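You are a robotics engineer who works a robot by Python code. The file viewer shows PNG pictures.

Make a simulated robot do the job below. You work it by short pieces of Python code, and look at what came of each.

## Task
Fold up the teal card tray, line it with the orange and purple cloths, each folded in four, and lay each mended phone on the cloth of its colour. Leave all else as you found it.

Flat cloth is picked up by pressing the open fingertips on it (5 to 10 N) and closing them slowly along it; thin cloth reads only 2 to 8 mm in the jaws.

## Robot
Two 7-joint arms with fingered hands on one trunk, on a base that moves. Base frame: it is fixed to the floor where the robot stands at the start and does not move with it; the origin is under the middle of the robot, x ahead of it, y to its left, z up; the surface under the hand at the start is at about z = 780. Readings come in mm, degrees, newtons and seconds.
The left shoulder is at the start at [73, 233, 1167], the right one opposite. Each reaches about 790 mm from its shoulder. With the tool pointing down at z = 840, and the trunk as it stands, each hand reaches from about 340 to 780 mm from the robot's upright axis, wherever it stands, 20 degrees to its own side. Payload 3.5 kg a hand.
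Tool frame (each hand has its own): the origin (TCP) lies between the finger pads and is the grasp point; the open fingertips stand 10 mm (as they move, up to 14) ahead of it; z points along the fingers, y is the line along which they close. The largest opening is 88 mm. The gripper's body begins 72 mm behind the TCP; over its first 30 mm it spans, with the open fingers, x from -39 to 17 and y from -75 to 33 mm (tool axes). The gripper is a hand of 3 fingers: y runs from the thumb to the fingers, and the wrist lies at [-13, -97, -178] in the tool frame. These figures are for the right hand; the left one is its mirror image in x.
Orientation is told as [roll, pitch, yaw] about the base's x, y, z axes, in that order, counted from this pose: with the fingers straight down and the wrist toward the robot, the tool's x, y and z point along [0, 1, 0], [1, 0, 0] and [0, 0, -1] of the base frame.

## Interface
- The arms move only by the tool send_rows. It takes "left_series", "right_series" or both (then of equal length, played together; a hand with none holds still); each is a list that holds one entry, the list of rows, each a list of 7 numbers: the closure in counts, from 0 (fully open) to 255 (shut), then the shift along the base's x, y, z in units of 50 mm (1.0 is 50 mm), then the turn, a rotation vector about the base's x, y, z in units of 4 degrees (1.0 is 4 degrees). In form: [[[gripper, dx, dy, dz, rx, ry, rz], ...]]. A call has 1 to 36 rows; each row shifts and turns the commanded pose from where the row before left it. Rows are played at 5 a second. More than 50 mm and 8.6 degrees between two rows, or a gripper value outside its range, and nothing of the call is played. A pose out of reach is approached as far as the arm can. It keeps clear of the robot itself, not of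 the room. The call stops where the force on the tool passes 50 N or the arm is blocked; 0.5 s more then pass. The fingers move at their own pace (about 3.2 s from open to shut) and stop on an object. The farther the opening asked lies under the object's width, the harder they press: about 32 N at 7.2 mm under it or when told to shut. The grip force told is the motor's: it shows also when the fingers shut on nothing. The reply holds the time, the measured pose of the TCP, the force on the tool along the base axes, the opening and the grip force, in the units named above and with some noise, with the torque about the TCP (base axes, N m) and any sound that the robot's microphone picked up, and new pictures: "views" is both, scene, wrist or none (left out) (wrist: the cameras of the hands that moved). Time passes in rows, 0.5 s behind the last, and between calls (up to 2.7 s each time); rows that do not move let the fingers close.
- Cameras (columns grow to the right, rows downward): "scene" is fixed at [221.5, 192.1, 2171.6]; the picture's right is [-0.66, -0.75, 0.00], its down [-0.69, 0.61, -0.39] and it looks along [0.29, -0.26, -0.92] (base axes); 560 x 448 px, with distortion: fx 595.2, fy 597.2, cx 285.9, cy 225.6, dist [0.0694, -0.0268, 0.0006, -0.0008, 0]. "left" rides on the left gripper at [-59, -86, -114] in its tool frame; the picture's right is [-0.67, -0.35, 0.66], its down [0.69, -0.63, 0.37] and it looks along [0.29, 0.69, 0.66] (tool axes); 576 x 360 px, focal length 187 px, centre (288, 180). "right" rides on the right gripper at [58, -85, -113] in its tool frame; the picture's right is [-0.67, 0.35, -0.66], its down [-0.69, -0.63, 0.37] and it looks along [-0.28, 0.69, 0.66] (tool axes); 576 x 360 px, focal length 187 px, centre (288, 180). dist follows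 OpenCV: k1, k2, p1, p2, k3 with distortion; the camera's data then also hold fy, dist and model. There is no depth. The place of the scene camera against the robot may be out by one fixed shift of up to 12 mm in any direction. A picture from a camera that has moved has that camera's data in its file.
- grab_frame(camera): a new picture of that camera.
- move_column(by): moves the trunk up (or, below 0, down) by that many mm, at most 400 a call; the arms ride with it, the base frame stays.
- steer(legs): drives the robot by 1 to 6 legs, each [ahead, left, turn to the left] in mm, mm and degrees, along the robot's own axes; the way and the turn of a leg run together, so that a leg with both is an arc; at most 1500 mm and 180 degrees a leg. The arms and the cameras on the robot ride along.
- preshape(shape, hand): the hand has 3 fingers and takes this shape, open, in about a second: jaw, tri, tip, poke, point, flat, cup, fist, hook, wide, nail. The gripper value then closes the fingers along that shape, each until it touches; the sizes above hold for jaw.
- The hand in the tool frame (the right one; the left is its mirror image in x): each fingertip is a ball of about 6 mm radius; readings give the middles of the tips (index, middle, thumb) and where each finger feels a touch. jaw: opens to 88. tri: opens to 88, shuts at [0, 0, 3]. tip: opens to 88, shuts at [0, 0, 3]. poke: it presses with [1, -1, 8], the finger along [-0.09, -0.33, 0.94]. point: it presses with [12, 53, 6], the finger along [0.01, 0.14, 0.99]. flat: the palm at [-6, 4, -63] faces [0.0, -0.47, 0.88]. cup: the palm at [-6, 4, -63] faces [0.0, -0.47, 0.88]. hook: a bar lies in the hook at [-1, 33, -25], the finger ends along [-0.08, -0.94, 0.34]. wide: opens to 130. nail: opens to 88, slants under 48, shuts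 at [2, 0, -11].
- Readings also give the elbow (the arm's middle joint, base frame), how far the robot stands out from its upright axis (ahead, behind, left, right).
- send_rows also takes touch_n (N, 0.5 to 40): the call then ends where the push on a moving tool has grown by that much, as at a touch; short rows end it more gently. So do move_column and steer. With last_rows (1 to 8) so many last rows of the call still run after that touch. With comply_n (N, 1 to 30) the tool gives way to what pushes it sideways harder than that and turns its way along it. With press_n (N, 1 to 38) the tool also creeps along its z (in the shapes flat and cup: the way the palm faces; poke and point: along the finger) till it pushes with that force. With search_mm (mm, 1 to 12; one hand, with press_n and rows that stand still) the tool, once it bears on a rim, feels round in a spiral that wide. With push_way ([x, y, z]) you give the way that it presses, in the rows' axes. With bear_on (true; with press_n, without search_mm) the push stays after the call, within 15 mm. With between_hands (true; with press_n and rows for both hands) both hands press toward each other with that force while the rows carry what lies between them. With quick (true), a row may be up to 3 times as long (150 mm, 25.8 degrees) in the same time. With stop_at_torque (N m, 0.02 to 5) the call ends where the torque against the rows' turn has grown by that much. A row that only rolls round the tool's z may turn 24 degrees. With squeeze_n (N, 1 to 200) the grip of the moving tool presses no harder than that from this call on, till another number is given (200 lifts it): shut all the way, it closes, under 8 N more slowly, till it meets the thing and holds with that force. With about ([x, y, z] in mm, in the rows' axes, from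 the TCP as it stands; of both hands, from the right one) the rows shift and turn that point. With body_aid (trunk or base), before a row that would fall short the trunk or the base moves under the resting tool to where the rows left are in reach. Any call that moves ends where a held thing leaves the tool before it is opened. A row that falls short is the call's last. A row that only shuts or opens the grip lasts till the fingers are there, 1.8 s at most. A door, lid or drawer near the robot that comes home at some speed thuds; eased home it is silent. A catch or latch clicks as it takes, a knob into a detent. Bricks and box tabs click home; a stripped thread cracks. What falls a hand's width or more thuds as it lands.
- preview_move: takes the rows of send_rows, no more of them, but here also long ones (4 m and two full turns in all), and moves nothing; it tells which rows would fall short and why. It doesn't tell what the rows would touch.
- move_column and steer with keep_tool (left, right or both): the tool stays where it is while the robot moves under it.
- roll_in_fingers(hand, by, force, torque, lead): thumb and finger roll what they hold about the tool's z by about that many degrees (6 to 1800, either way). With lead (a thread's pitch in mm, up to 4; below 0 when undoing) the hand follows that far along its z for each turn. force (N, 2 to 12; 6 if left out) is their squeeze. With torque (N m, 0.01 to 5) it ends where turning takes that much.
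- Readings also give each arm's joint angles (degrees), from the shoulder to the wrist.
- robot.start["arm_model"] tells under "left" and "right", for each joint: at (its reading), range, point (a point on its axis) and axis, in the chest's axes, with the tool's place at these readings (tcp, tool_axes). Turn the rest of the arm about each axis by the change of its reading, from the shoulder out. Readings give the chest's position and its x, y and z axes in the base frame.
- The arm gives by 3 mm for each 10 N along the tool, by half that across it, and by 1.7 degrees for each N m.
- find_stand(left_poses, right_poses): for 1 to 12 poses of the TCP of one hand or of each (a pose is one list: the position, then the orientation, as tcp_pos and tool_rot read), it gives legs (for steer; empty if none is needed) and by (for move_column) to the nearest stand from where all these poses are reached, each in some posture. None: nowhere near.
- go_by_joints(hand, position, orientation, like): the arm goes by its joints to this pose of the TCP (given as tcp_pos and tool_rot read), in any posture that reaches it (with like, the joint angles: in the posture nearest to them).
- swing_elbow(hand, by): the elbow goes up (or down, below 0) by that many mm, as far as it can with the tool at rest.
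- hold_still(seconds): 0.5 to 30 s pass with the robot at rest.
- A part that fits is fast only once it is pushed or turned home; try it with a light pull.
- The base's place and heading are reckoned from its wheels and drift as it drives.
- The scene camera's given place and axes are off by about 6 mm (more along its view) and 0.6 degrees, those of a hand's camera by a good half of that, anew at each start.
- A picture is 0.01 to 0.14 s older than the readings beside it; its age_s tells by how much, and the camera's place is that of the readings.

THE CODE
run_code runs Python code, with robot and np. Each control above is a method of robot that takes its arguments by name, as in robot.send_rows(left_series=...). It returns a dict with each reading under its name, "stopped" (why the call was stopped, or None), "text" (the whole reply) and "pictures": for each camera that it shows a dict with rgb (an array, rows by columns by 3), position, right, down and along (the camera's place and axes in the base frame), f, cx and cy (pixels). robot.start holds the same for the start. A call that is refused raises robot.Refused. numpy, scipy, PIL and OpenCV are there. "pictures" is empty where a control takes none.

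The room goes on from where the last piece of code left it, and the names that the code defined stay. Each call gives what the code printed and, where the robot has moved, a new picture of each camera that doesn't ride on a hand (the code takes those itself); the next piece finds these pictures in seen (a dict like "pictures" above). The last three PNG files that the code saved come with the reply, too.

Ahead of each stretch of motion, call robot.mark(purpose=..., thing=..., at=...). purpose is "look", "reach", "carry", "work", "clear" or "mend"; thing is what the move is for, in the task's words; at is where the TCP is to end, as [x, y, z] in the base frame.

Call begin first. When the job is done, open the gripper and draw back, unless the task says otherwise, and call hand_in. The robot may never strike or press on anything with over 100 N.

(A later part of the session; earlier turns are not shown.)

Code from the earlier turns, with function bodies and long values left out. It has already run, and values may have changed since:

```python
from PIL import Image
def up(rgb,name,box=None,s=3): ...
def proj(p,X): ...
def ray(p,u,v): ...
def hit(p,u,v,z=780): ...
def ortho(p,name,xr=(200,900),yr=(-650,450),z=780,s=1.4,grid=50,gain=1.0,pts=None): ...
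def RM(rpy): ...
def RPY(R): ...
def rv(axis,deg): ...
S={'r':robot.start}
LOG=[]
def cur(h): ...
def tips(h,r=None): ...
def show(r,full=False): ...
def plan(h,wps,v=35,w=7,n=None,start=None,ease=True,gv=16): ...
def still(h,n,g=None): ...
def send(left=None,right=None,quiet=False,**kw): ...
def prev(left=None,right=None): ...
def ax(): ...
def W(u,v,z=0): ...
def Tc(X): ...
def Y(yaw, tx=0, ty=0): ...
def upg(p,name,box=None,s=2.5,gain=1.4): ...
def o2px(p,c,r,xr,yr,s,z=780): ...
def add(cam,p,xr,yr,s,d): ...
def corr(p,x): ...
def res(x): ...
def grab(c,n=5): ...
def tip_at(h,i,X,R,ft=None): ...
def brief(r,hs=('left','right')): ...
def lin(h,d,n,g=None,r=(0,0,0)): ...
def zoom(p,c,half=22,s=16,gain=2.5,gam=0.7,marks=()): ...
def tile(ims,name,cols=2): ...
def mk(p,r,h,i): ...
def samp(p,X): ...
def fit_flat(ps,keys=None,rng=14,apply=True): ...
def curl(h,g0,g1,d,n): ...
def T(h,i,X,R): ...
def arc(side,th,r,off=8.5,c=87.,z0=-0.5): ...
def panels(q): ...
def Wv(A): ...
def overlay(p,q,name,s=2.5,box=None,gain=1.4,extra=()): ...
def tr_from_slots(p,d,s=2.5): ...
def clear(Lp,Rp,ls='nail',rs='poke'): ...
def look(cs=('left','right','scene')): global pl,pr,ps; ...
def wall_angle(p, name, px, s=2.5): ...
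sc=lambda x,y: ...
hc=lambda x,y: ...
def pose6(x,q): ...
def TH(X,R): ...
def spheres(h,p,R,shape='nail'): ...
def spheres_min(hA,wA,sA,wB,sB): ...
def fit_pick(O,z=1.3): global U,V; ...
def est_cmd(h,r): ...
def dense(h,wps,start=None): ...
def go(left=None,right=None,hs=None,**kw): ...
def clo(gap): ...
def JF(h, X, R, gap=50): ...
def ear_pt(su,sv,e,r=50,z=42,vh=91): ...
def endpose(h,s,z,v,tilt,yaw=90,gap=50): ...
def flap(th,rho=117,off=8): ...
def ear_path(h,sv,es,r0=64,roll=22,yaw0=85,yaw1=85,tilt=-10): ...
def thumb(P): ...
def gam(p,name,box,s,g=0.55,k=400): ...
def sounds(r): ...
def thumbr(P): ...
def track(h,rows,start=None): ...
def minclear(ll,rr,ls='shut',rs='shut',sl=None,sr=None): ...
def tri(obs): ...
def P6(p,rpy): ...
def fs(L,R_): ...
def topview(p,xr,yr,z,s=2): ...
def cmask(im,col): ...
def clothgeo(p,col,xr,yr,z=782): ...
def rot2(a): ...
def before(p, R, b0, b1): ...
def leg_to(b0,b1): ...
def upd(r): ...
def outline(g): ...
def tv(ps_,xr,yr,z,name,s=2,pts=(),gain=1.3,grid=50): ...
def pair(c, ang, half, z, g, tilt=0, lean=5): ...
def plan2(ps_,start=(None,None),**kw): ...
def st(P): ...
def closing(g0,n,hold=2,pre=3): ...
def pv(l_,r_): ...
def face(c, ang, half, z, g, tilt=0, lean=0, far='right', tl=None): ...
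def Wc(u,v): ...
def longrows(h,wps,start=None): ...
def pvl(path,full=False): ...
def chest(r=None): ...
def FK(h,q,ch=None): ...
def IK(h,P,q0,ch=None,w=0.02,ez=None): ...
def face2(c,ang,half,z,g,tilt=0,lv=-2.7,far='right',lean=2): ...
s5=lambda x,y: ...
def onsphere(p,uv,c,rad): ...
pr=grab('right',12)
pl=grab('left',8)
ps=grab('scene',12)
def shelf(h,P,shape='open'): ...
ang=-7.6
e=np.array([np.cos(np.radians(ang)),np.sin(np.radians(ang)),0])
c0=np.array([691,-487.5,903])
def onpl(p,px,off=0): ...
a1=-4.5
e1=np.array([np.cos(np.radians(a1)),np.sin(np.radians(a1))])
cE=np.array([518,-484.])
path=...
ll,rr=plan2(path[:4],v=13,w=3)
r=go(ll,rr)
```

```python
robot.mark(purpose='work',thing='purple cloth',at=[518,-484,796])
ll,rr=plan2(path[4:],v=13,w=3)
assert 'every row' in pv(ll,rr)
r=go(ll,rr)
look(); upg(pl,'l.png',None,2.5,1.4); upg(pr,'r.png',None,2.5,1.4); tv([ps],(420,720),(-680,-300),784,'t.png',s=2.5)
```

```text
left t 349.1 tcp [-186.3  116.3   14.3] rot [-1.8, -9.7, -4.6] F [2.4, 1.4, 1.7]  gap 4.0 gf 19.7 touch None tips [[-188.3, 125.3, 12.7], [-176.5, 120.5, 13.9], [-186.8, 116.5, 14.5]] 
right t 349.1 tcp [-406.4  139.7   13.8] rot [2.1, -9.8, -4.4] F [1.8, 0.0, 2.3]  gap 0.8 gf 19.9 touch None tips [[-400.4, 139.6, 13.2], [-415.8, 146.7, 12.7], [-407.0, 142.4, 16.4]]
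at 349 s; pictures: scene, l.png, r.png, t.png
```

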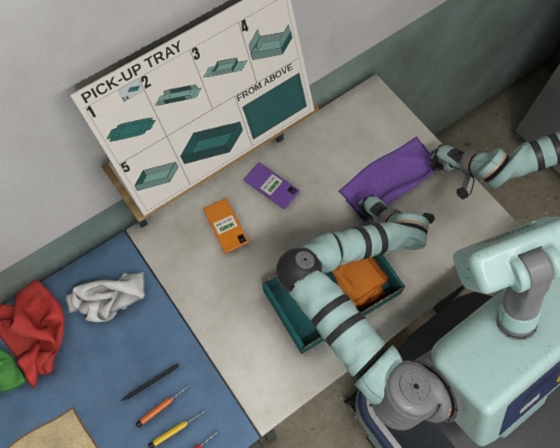

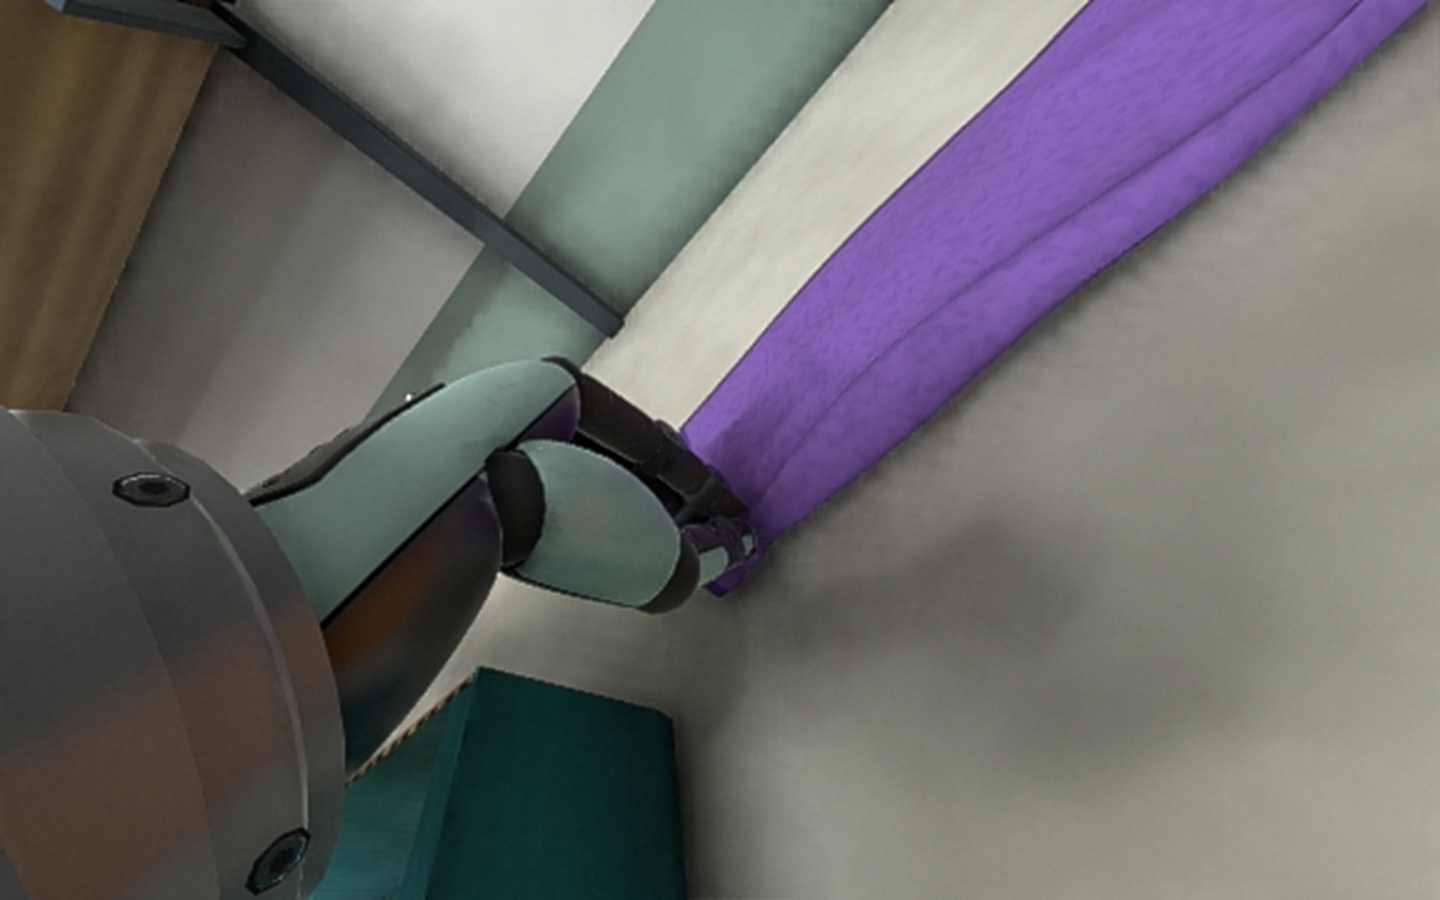

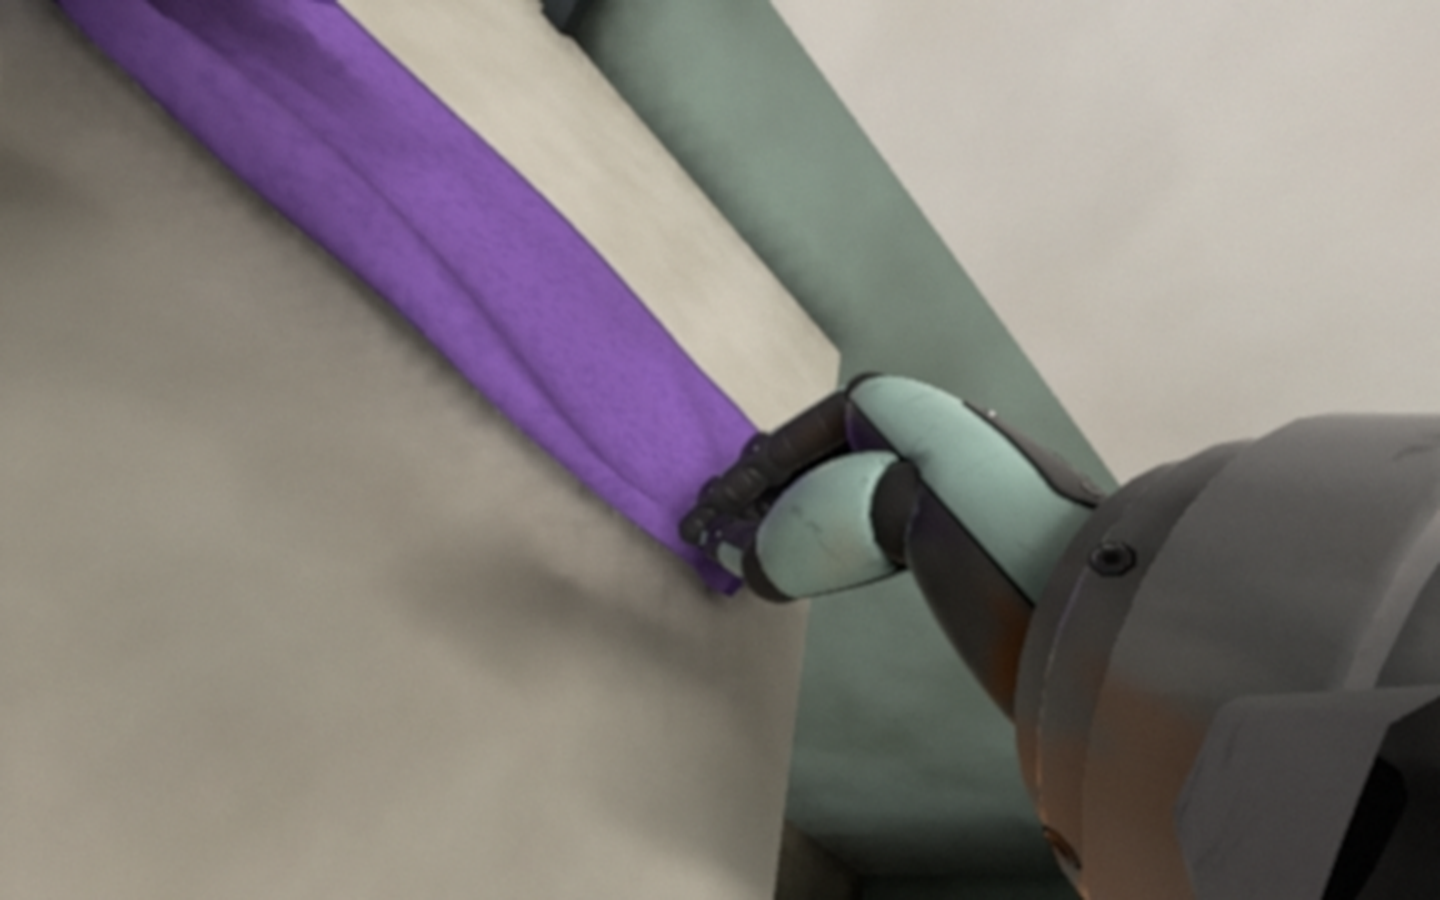

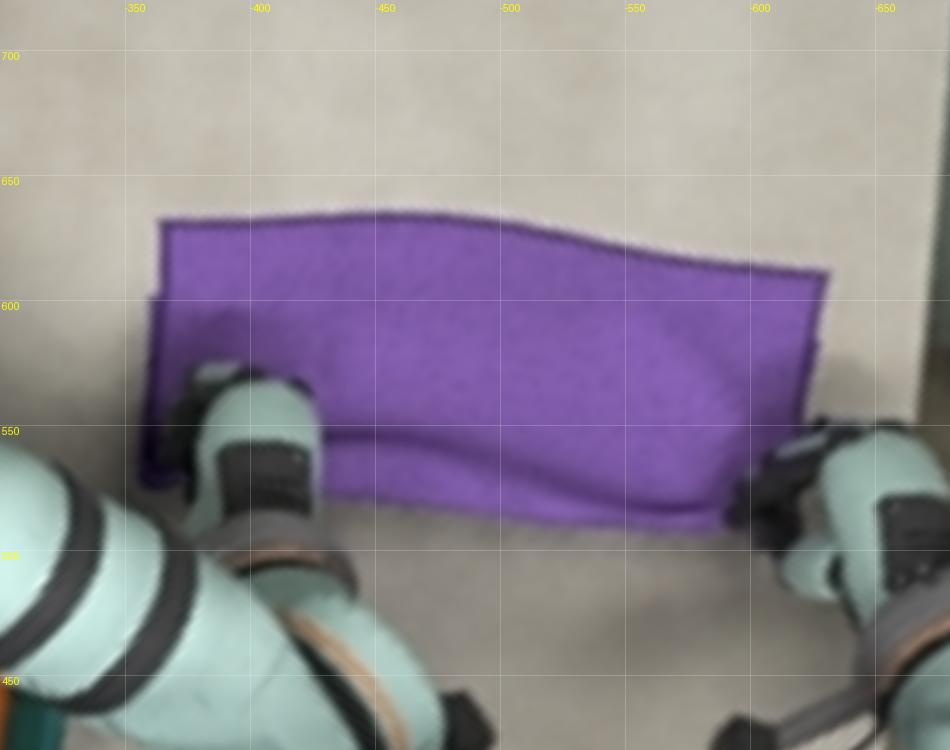

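```python
im=Image.open('s.png').crop((790,560,1030,800)).resize((960,960),Image.LANCZOS); im.save('a.png')
psx=grab('scene',12)
tv([psx],(490,660),(-400,-330),783,'b.png',s=6,gain=1.8,grid=10)
tv([psx],(490,660),(-650,-580),783,'c.png',s=6,gain=1.8,grid=10)
```

```text
at 349 s; pictures: a.png, b.png, c.png
```

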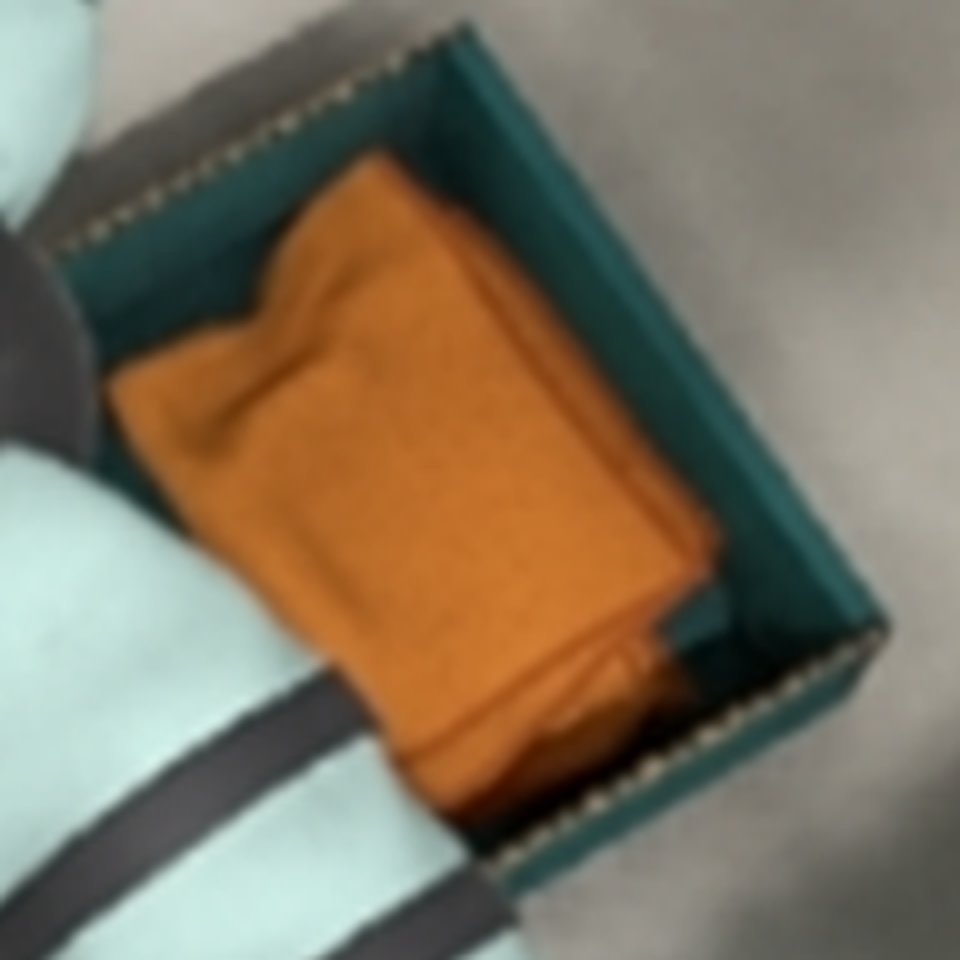

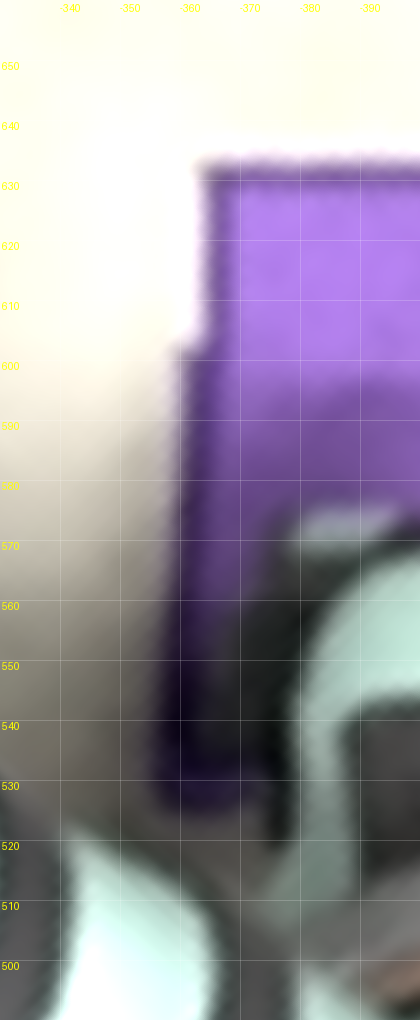

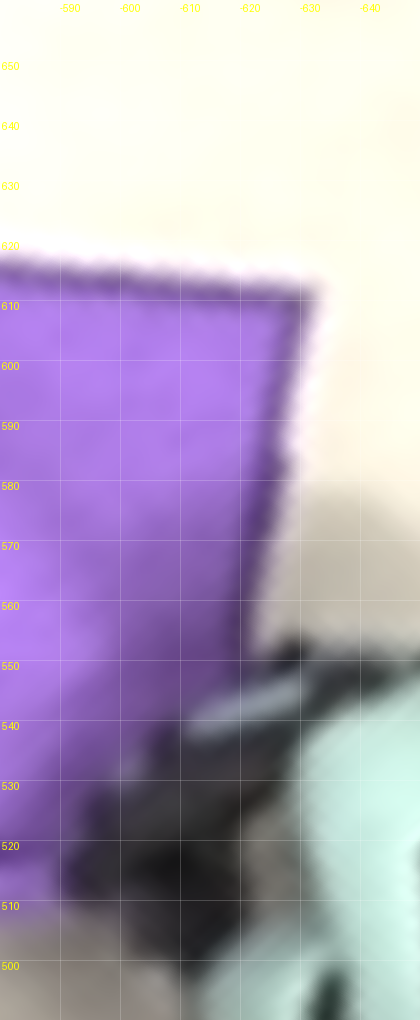

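```python
g32=clo(34)
cH=np.array([622,-493.])-e1*25
path=[pair(cE+e1*s,a1,hf,z,g,t,ln) for s,hf,z,g,t,ln in [(-6,110,796.5,clo(12),-9,2),(-11,110,802,clo(26),-7,2),(-6,108,822,g32,-4,2)]]
path+=[pair(cH-e1*35,-5,97,826,g32,3,2),pair(cH,-5.5,90,812,g32,7,2)]
ll,rr=plan2(path,v=22,w=4,gv=18)
print(len(ll),pv(ll,rr),minclear(ll,rr,'open','open'))
print(robot.preview_move(left_series=[ll],right_series=[rr])['text'])
print([shelf('left',p[0]) for p in path])
print([ (l.get('left_finger_gap'),l.get('left_fingertips')) for l in LOG if l.get('left_finger_gap') and 20<l['left_finger_gap']<50][-6:])
```

```text
12 every row is in reach [54, 54, 54, 54, 54, 53, 49, 40, 30, 22, 17, 14]
every row is in reach
left fingertips at the last pose, as now bent (base frame): [[613.0, -404.0, 807.0], [612.0, -392.0, 809.0], [606.0, -401.0, 811.0]]
right fingertips at the last pose, as now bent (base frame): [[590.0, -575.0, 809.0], [593.0, -591.0, 806.0], [592.0, -582.0, 812.0]]
[244, 241, 222, 164, 121]
[(38.4, [[-4.4, 26.1, 3.7], [9.2, 25.7, 3.0], [0.0, -25.3, 2.0]]), (40.4, [[-4.4, 26.1, 3.7], [9.0, 26.7, 4.1], [-0.6, -27.6, 1.7]]), (40.4, [[-4.4, 26.1, 3.7], [9.0, 26.7, 4.1], [-0.6, -27.6, 1.7]]), (34.0, [[-5.2, 27.2, 4.6], [9.4, 23.9, 4.3], [0.1, -21.6, 2.3]]), (28.1, [[-4.6, 20.9, 3.8], [9.1, 20.5, 2.4], [-1.0, -21.0, 3.3]]), (36.4, [[-4.8, 25.1, 3.2], [8.9, 24.7, 2.6], [0.1, -26.3, 3.1]])]
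at 349 s; pictures: scene
```

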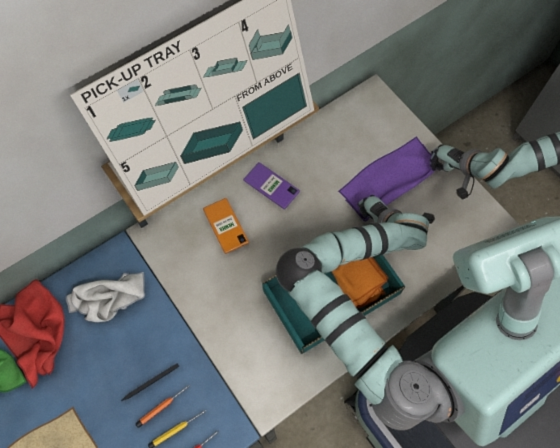

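```python
robot.mark(purpose='clear',thing='purple cloth',at=[512,-484,824])
ll,rr=plan2(path[:3],v=14,w=4,gv=16)
assert 'every row' in pv(ll,rr)
r=go(ll,rr)
look(); upg(pl,'l.png',None,2.5,1.4); upg(pr,'r.png',None,2.5,1.4); tv([ps],(460,680),(-670,-320),784,'t.png',s=3.5,gain=1.5)
```

```text
left t 351.4 tcp [-189.2  110.3   39.7] rot [-1.9, -3.6, -4.6] F [1.2, 1.1, -1.1]  gap 33.6 gf 0.1 touch None tips [[-192.6, 133.9, 38.3], [-177.0, 131.9, 38.5], [-191.7, 86.6, 36.2]] 
right t 351.4 tcp [-405.5  134.    39.1] rot [1.8, -3.9, -4.4] F [0.8, 0.1, -0.8]  gap 31.5 gf 0.2 touch None tips [[-397.8, 156.9, 37.1], [-411.7, 158.2, 37.3], [-408.0, 112.2, 34.8]]
at 351 s; pictures: scene, l.png, r.png, t.png
```

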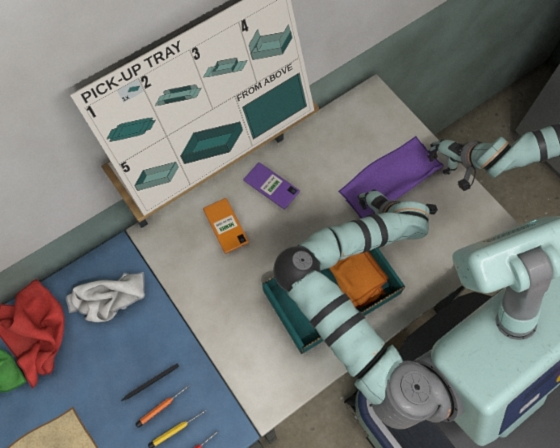

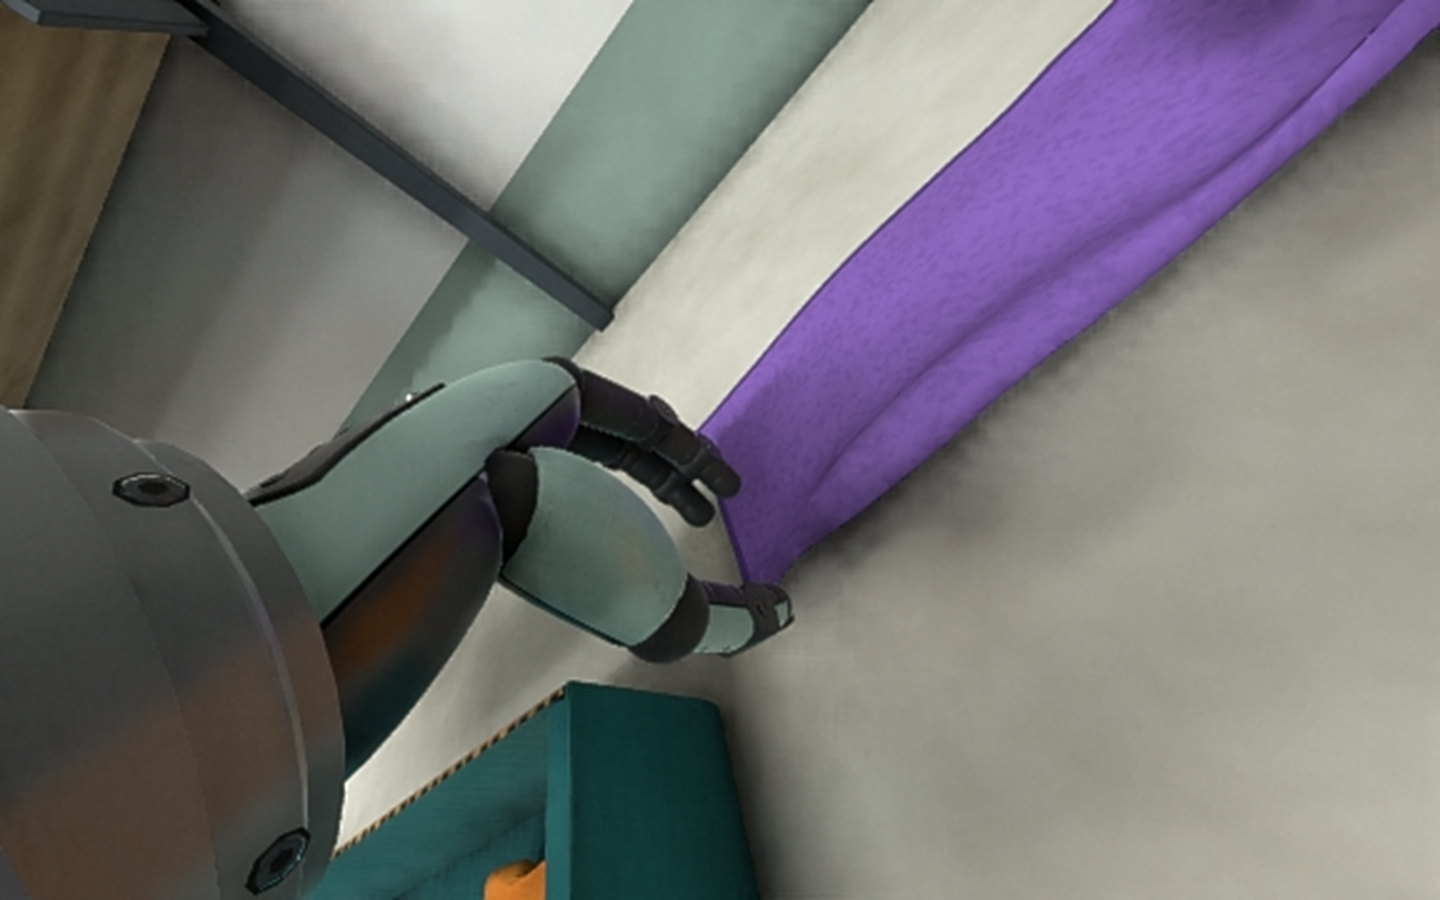

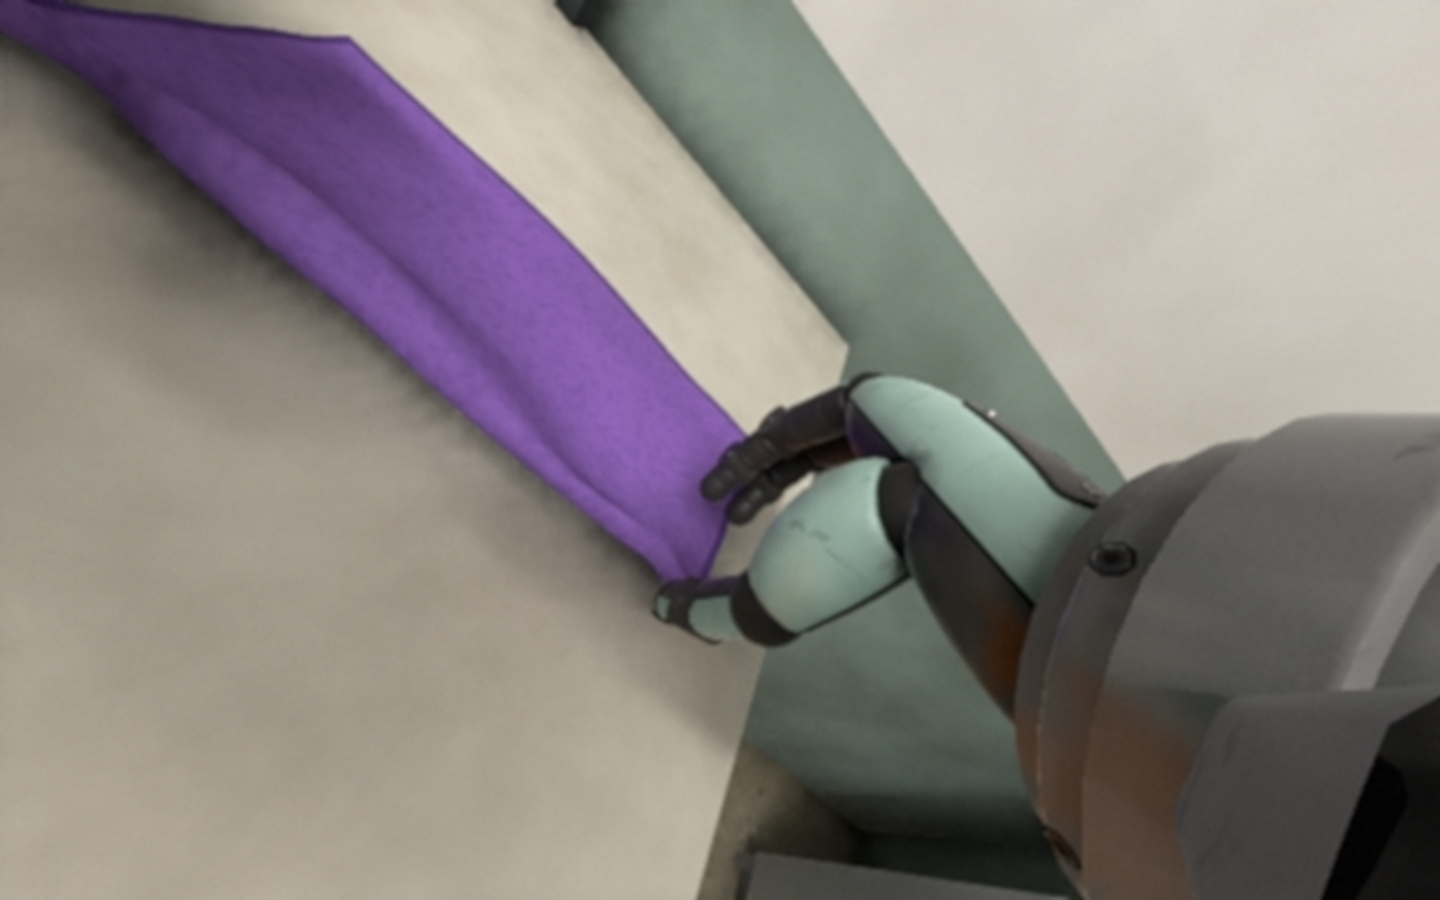

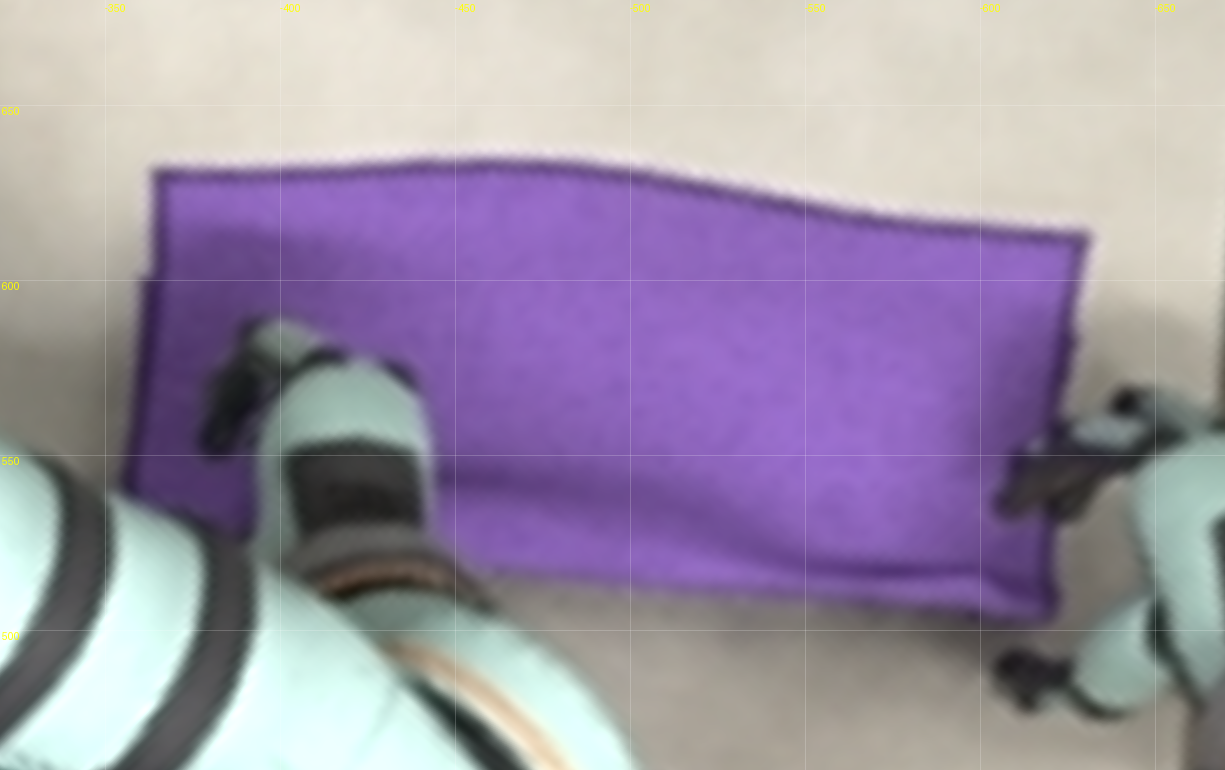

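```python
print('L',[hit(pl,*hc(*q),782).round().tolist() for q in [(702,428),(780,335),(860,245),(980,135),(1112,2)]])
print('R',[hit(pr,*hc(*q),782).round().tolist() for q in [(350,38),(450,135),(580,252),(660,342),(745,432)]])
for h in('left','right'): print(h,S['r'][h+'_fingertips'])
def fpose(h,pt,ang,tilt,g,lean=0):
    R=RM([0,0,ang])@rv([1,0,0],tilt)@rv([0,1,0],lean); t=np.array(S['r'][h+'_fingertips']); m=t[:2].mean(0)
    return (np.asarray(pt,float)-R@m,R,g)
for h,pt in(('left',(626,-404,788)),('right',(609,-582,788))):
    P=fpose(h,pt,-5,7,g32,-2 if h=='left' else 2); print(P[0],(P[0]+np.array(S['r'][h+'_fingertips'])@P[1].T).round(1))
```

```text
L [[627.0, -372.0, 782.0], [631.0, -436.0, 782.0], [631.0, -494.0, 782.0], [618.0, -558.0, 782.0], [612.0, -621.0, 782.0]]
R [[629.0, -364.0, 782.0], [627.0, -413.0, 782.0], [631.0, -486.0, 782.0], [621.0, -545.0, 782.0], [613.0, -613.0, 782.0]]
left [[-5.8, 23.0, 3.0], [10.0, 22.7, 2.3], [0.1, -24.0, 2.0]]
right [[5.0, 23.4, 3.8], [-8.9, 23.2, 3.1], [-0.2, -22.2, 2.8]]
[ 603.6 -404.1  793.5] [[ 625.5 -411.9  787.9]
 [ 626.5 -396.1  788.1]
 [ 579.6 -401.9  794.4]]
[ 586.5 -578.2  794.3] [[ 609.7 -575.1  787.9]
 [ 608.3 -588.9  788.1]
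 [ 564.2 -576.4  794.3]]
at 351 s; pictures: none, as the robot has not moved
```

```python
PL=fpose('left',(623,-404,790),-4,7,g32,-2); PR=fpose('right',(611,-581,790),-6,7,g32,2)
def upz(P,d): return (P[0]+np.asarray(d,float),P[1],P[2])
mid=pair(cH-e1*35,-5,95,822,g32,3,2)
path=[mid,(upz(PL,(-3,0,12)),upz(PR,(-3,0,12))),(PL,PR)]
ll,rr=plan2(path,v=18,w=4)
print(len(ll),minclear(ll,rr,'open','open')); assert 'every row' in pv(ll,rr)
robot.mark(purpose='reach',thing='purple cloth',at=[float(x) for x in PL[0]])
r=go(ll,rr)
look(('left','right')); upg(pl,'l.png',None,2.5,1.4); upg(pr,'r.png',None,2.5,1.4)
```

```text
8 [48, 42, 34, 26, 15, 6, 4, 4]
left t 353.3 tcp [-202.8  194.9   13.4] rot [-1.8, 7.5, -4.2] F [3.0, 1.8, 3.0]  gap 33.8 gf 0.2 touch None tips [[-206.1, 217.9, 7.6], [-190.4, 215.8, 7.8], [-205.5, 171.0, 14.5]] 
right t 353.3 tcp [-376.   215.4   13.5] rot [2.0, 7.1, -6.0] F [0.3, 1.1, 0.5]  gap 31.6 gf 0.0 touch None tips [[-369.0, 237.6, 7.0], [-382.9, 238.6, 7.2], [-377.9, 193.1, 13.5]]
at 353 s; pictures: scene, l.png, r.png
```

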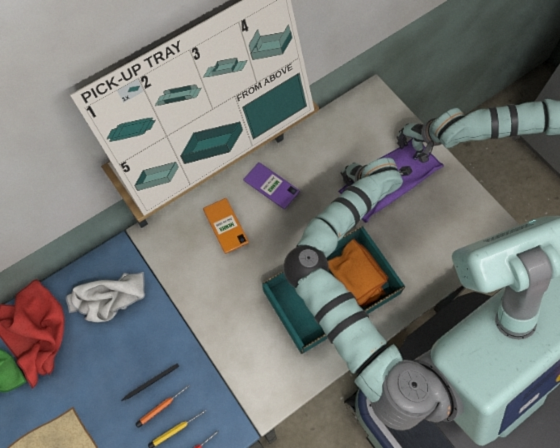

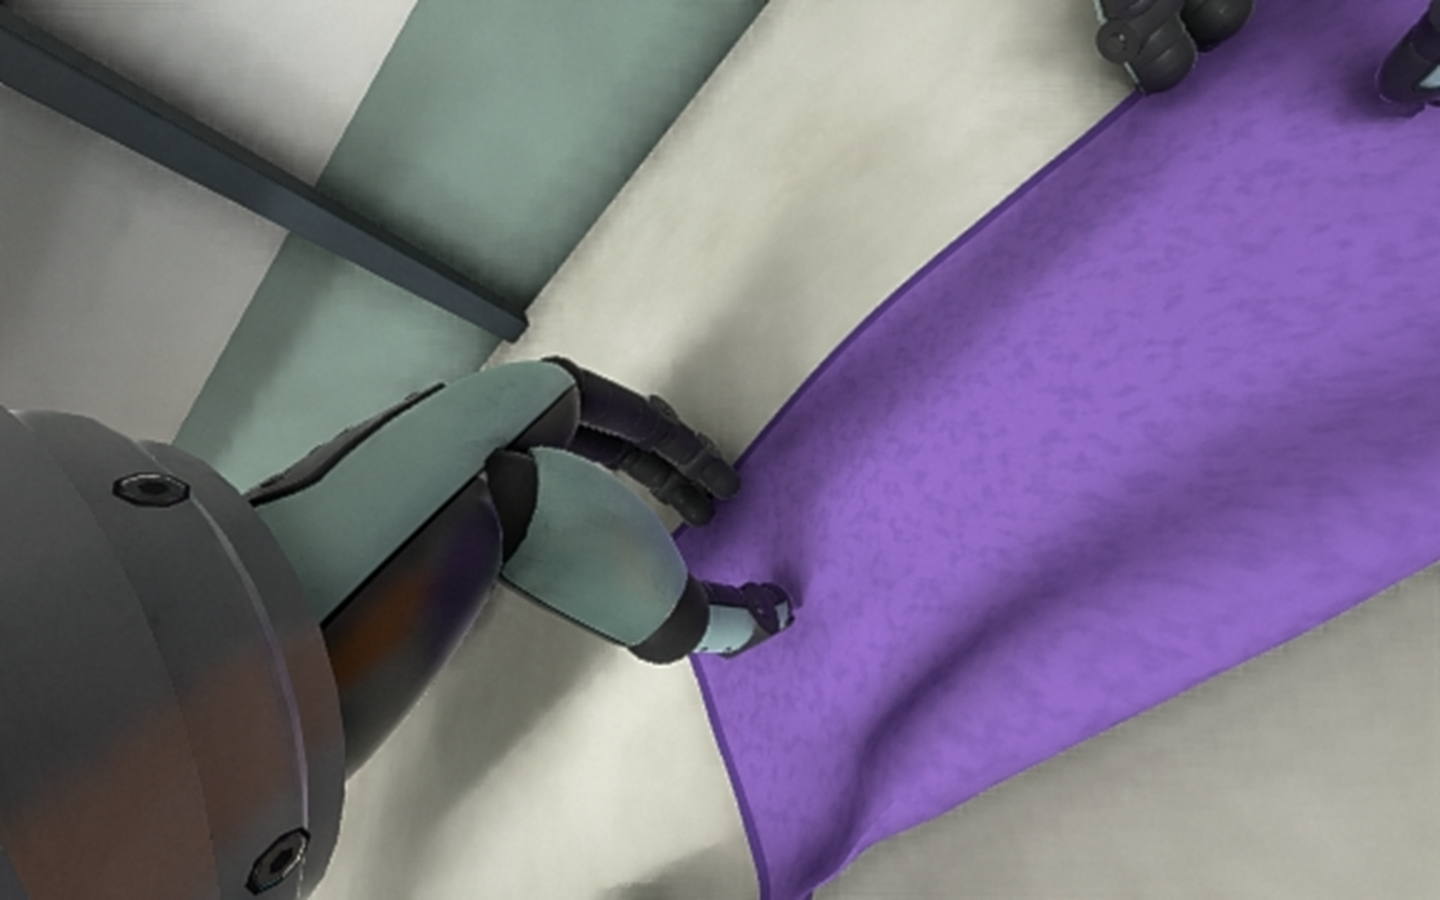

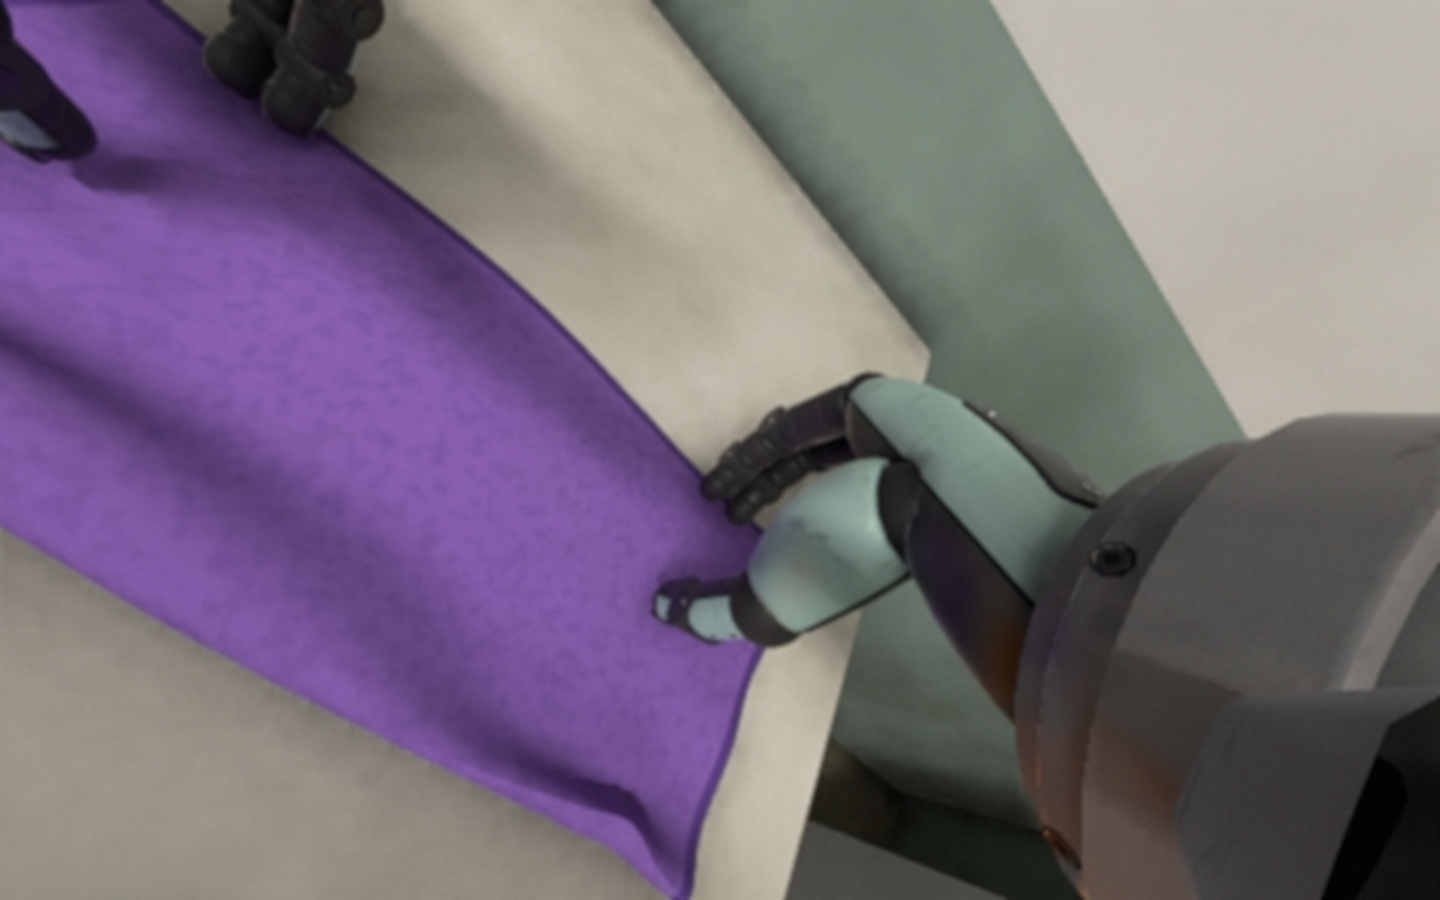

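```python
robot.mark(purpose='work',thing='purple cloth',at=[582,-403,793])
def nudge(h,pt,ang,ln):
    e=np.array([np.cos(np.radians(ang)),np.sin(np.radians(ang)),0]); pt=np.array(pt,float)
    a=plan(h,[fpose(h,pt-e*1.5+[0,0,-2.5],ang,13,g32,ln)],n=3,ease=False)
    return a+still(h,1,a[-1][0])+lin(h,-e*21,7,a[-1][0])
ll=nudge('left',(623,-404,790),-4,-2); rr=nudge('right',(611,-581,790),-5,2)
assert 'every row' in pv(ll,rr); print(minclear(ll,rr,'open','open'))
r=go(ll,rr,press_n=5)
look(); upg(pl,'l.png',None,2.5,1.4); upg(pr,'r.png',None,2.5,1.4); tv([ps],(460,680),(-670,-320),784,'t.png',s=3.5,gain=1.5)
```

```text
[5, 6, 6, 6, 6, 6, 6, 6, 6, 6, 6]
left t 355.9 tcp [-205.3  173.2   14.6] rot [-1.8, 13.2, -4.2] F [3.4, 0.4, 2.4]  gap 34.6 gf 0.0 touch None tips [[-208.7, 195.5, 6.6], [-193.9, 193.5, 6.2], [-208.0, 149.6, 18.1]] 
right t 355.9 tcp [-377.5  194.5   14.9] rot [1.8, 12.9, -5.2] F [3.1, 1.7, 3.1]  gap 33.4 gf 0.1 touch None tips [[-370.0, 215.7, 7.1], [-384.2, 217.1, 6.4], [-378.9, 171.2, 18.3]]
at 356 s; pictures: scene, l.png, r.png, t.png
```

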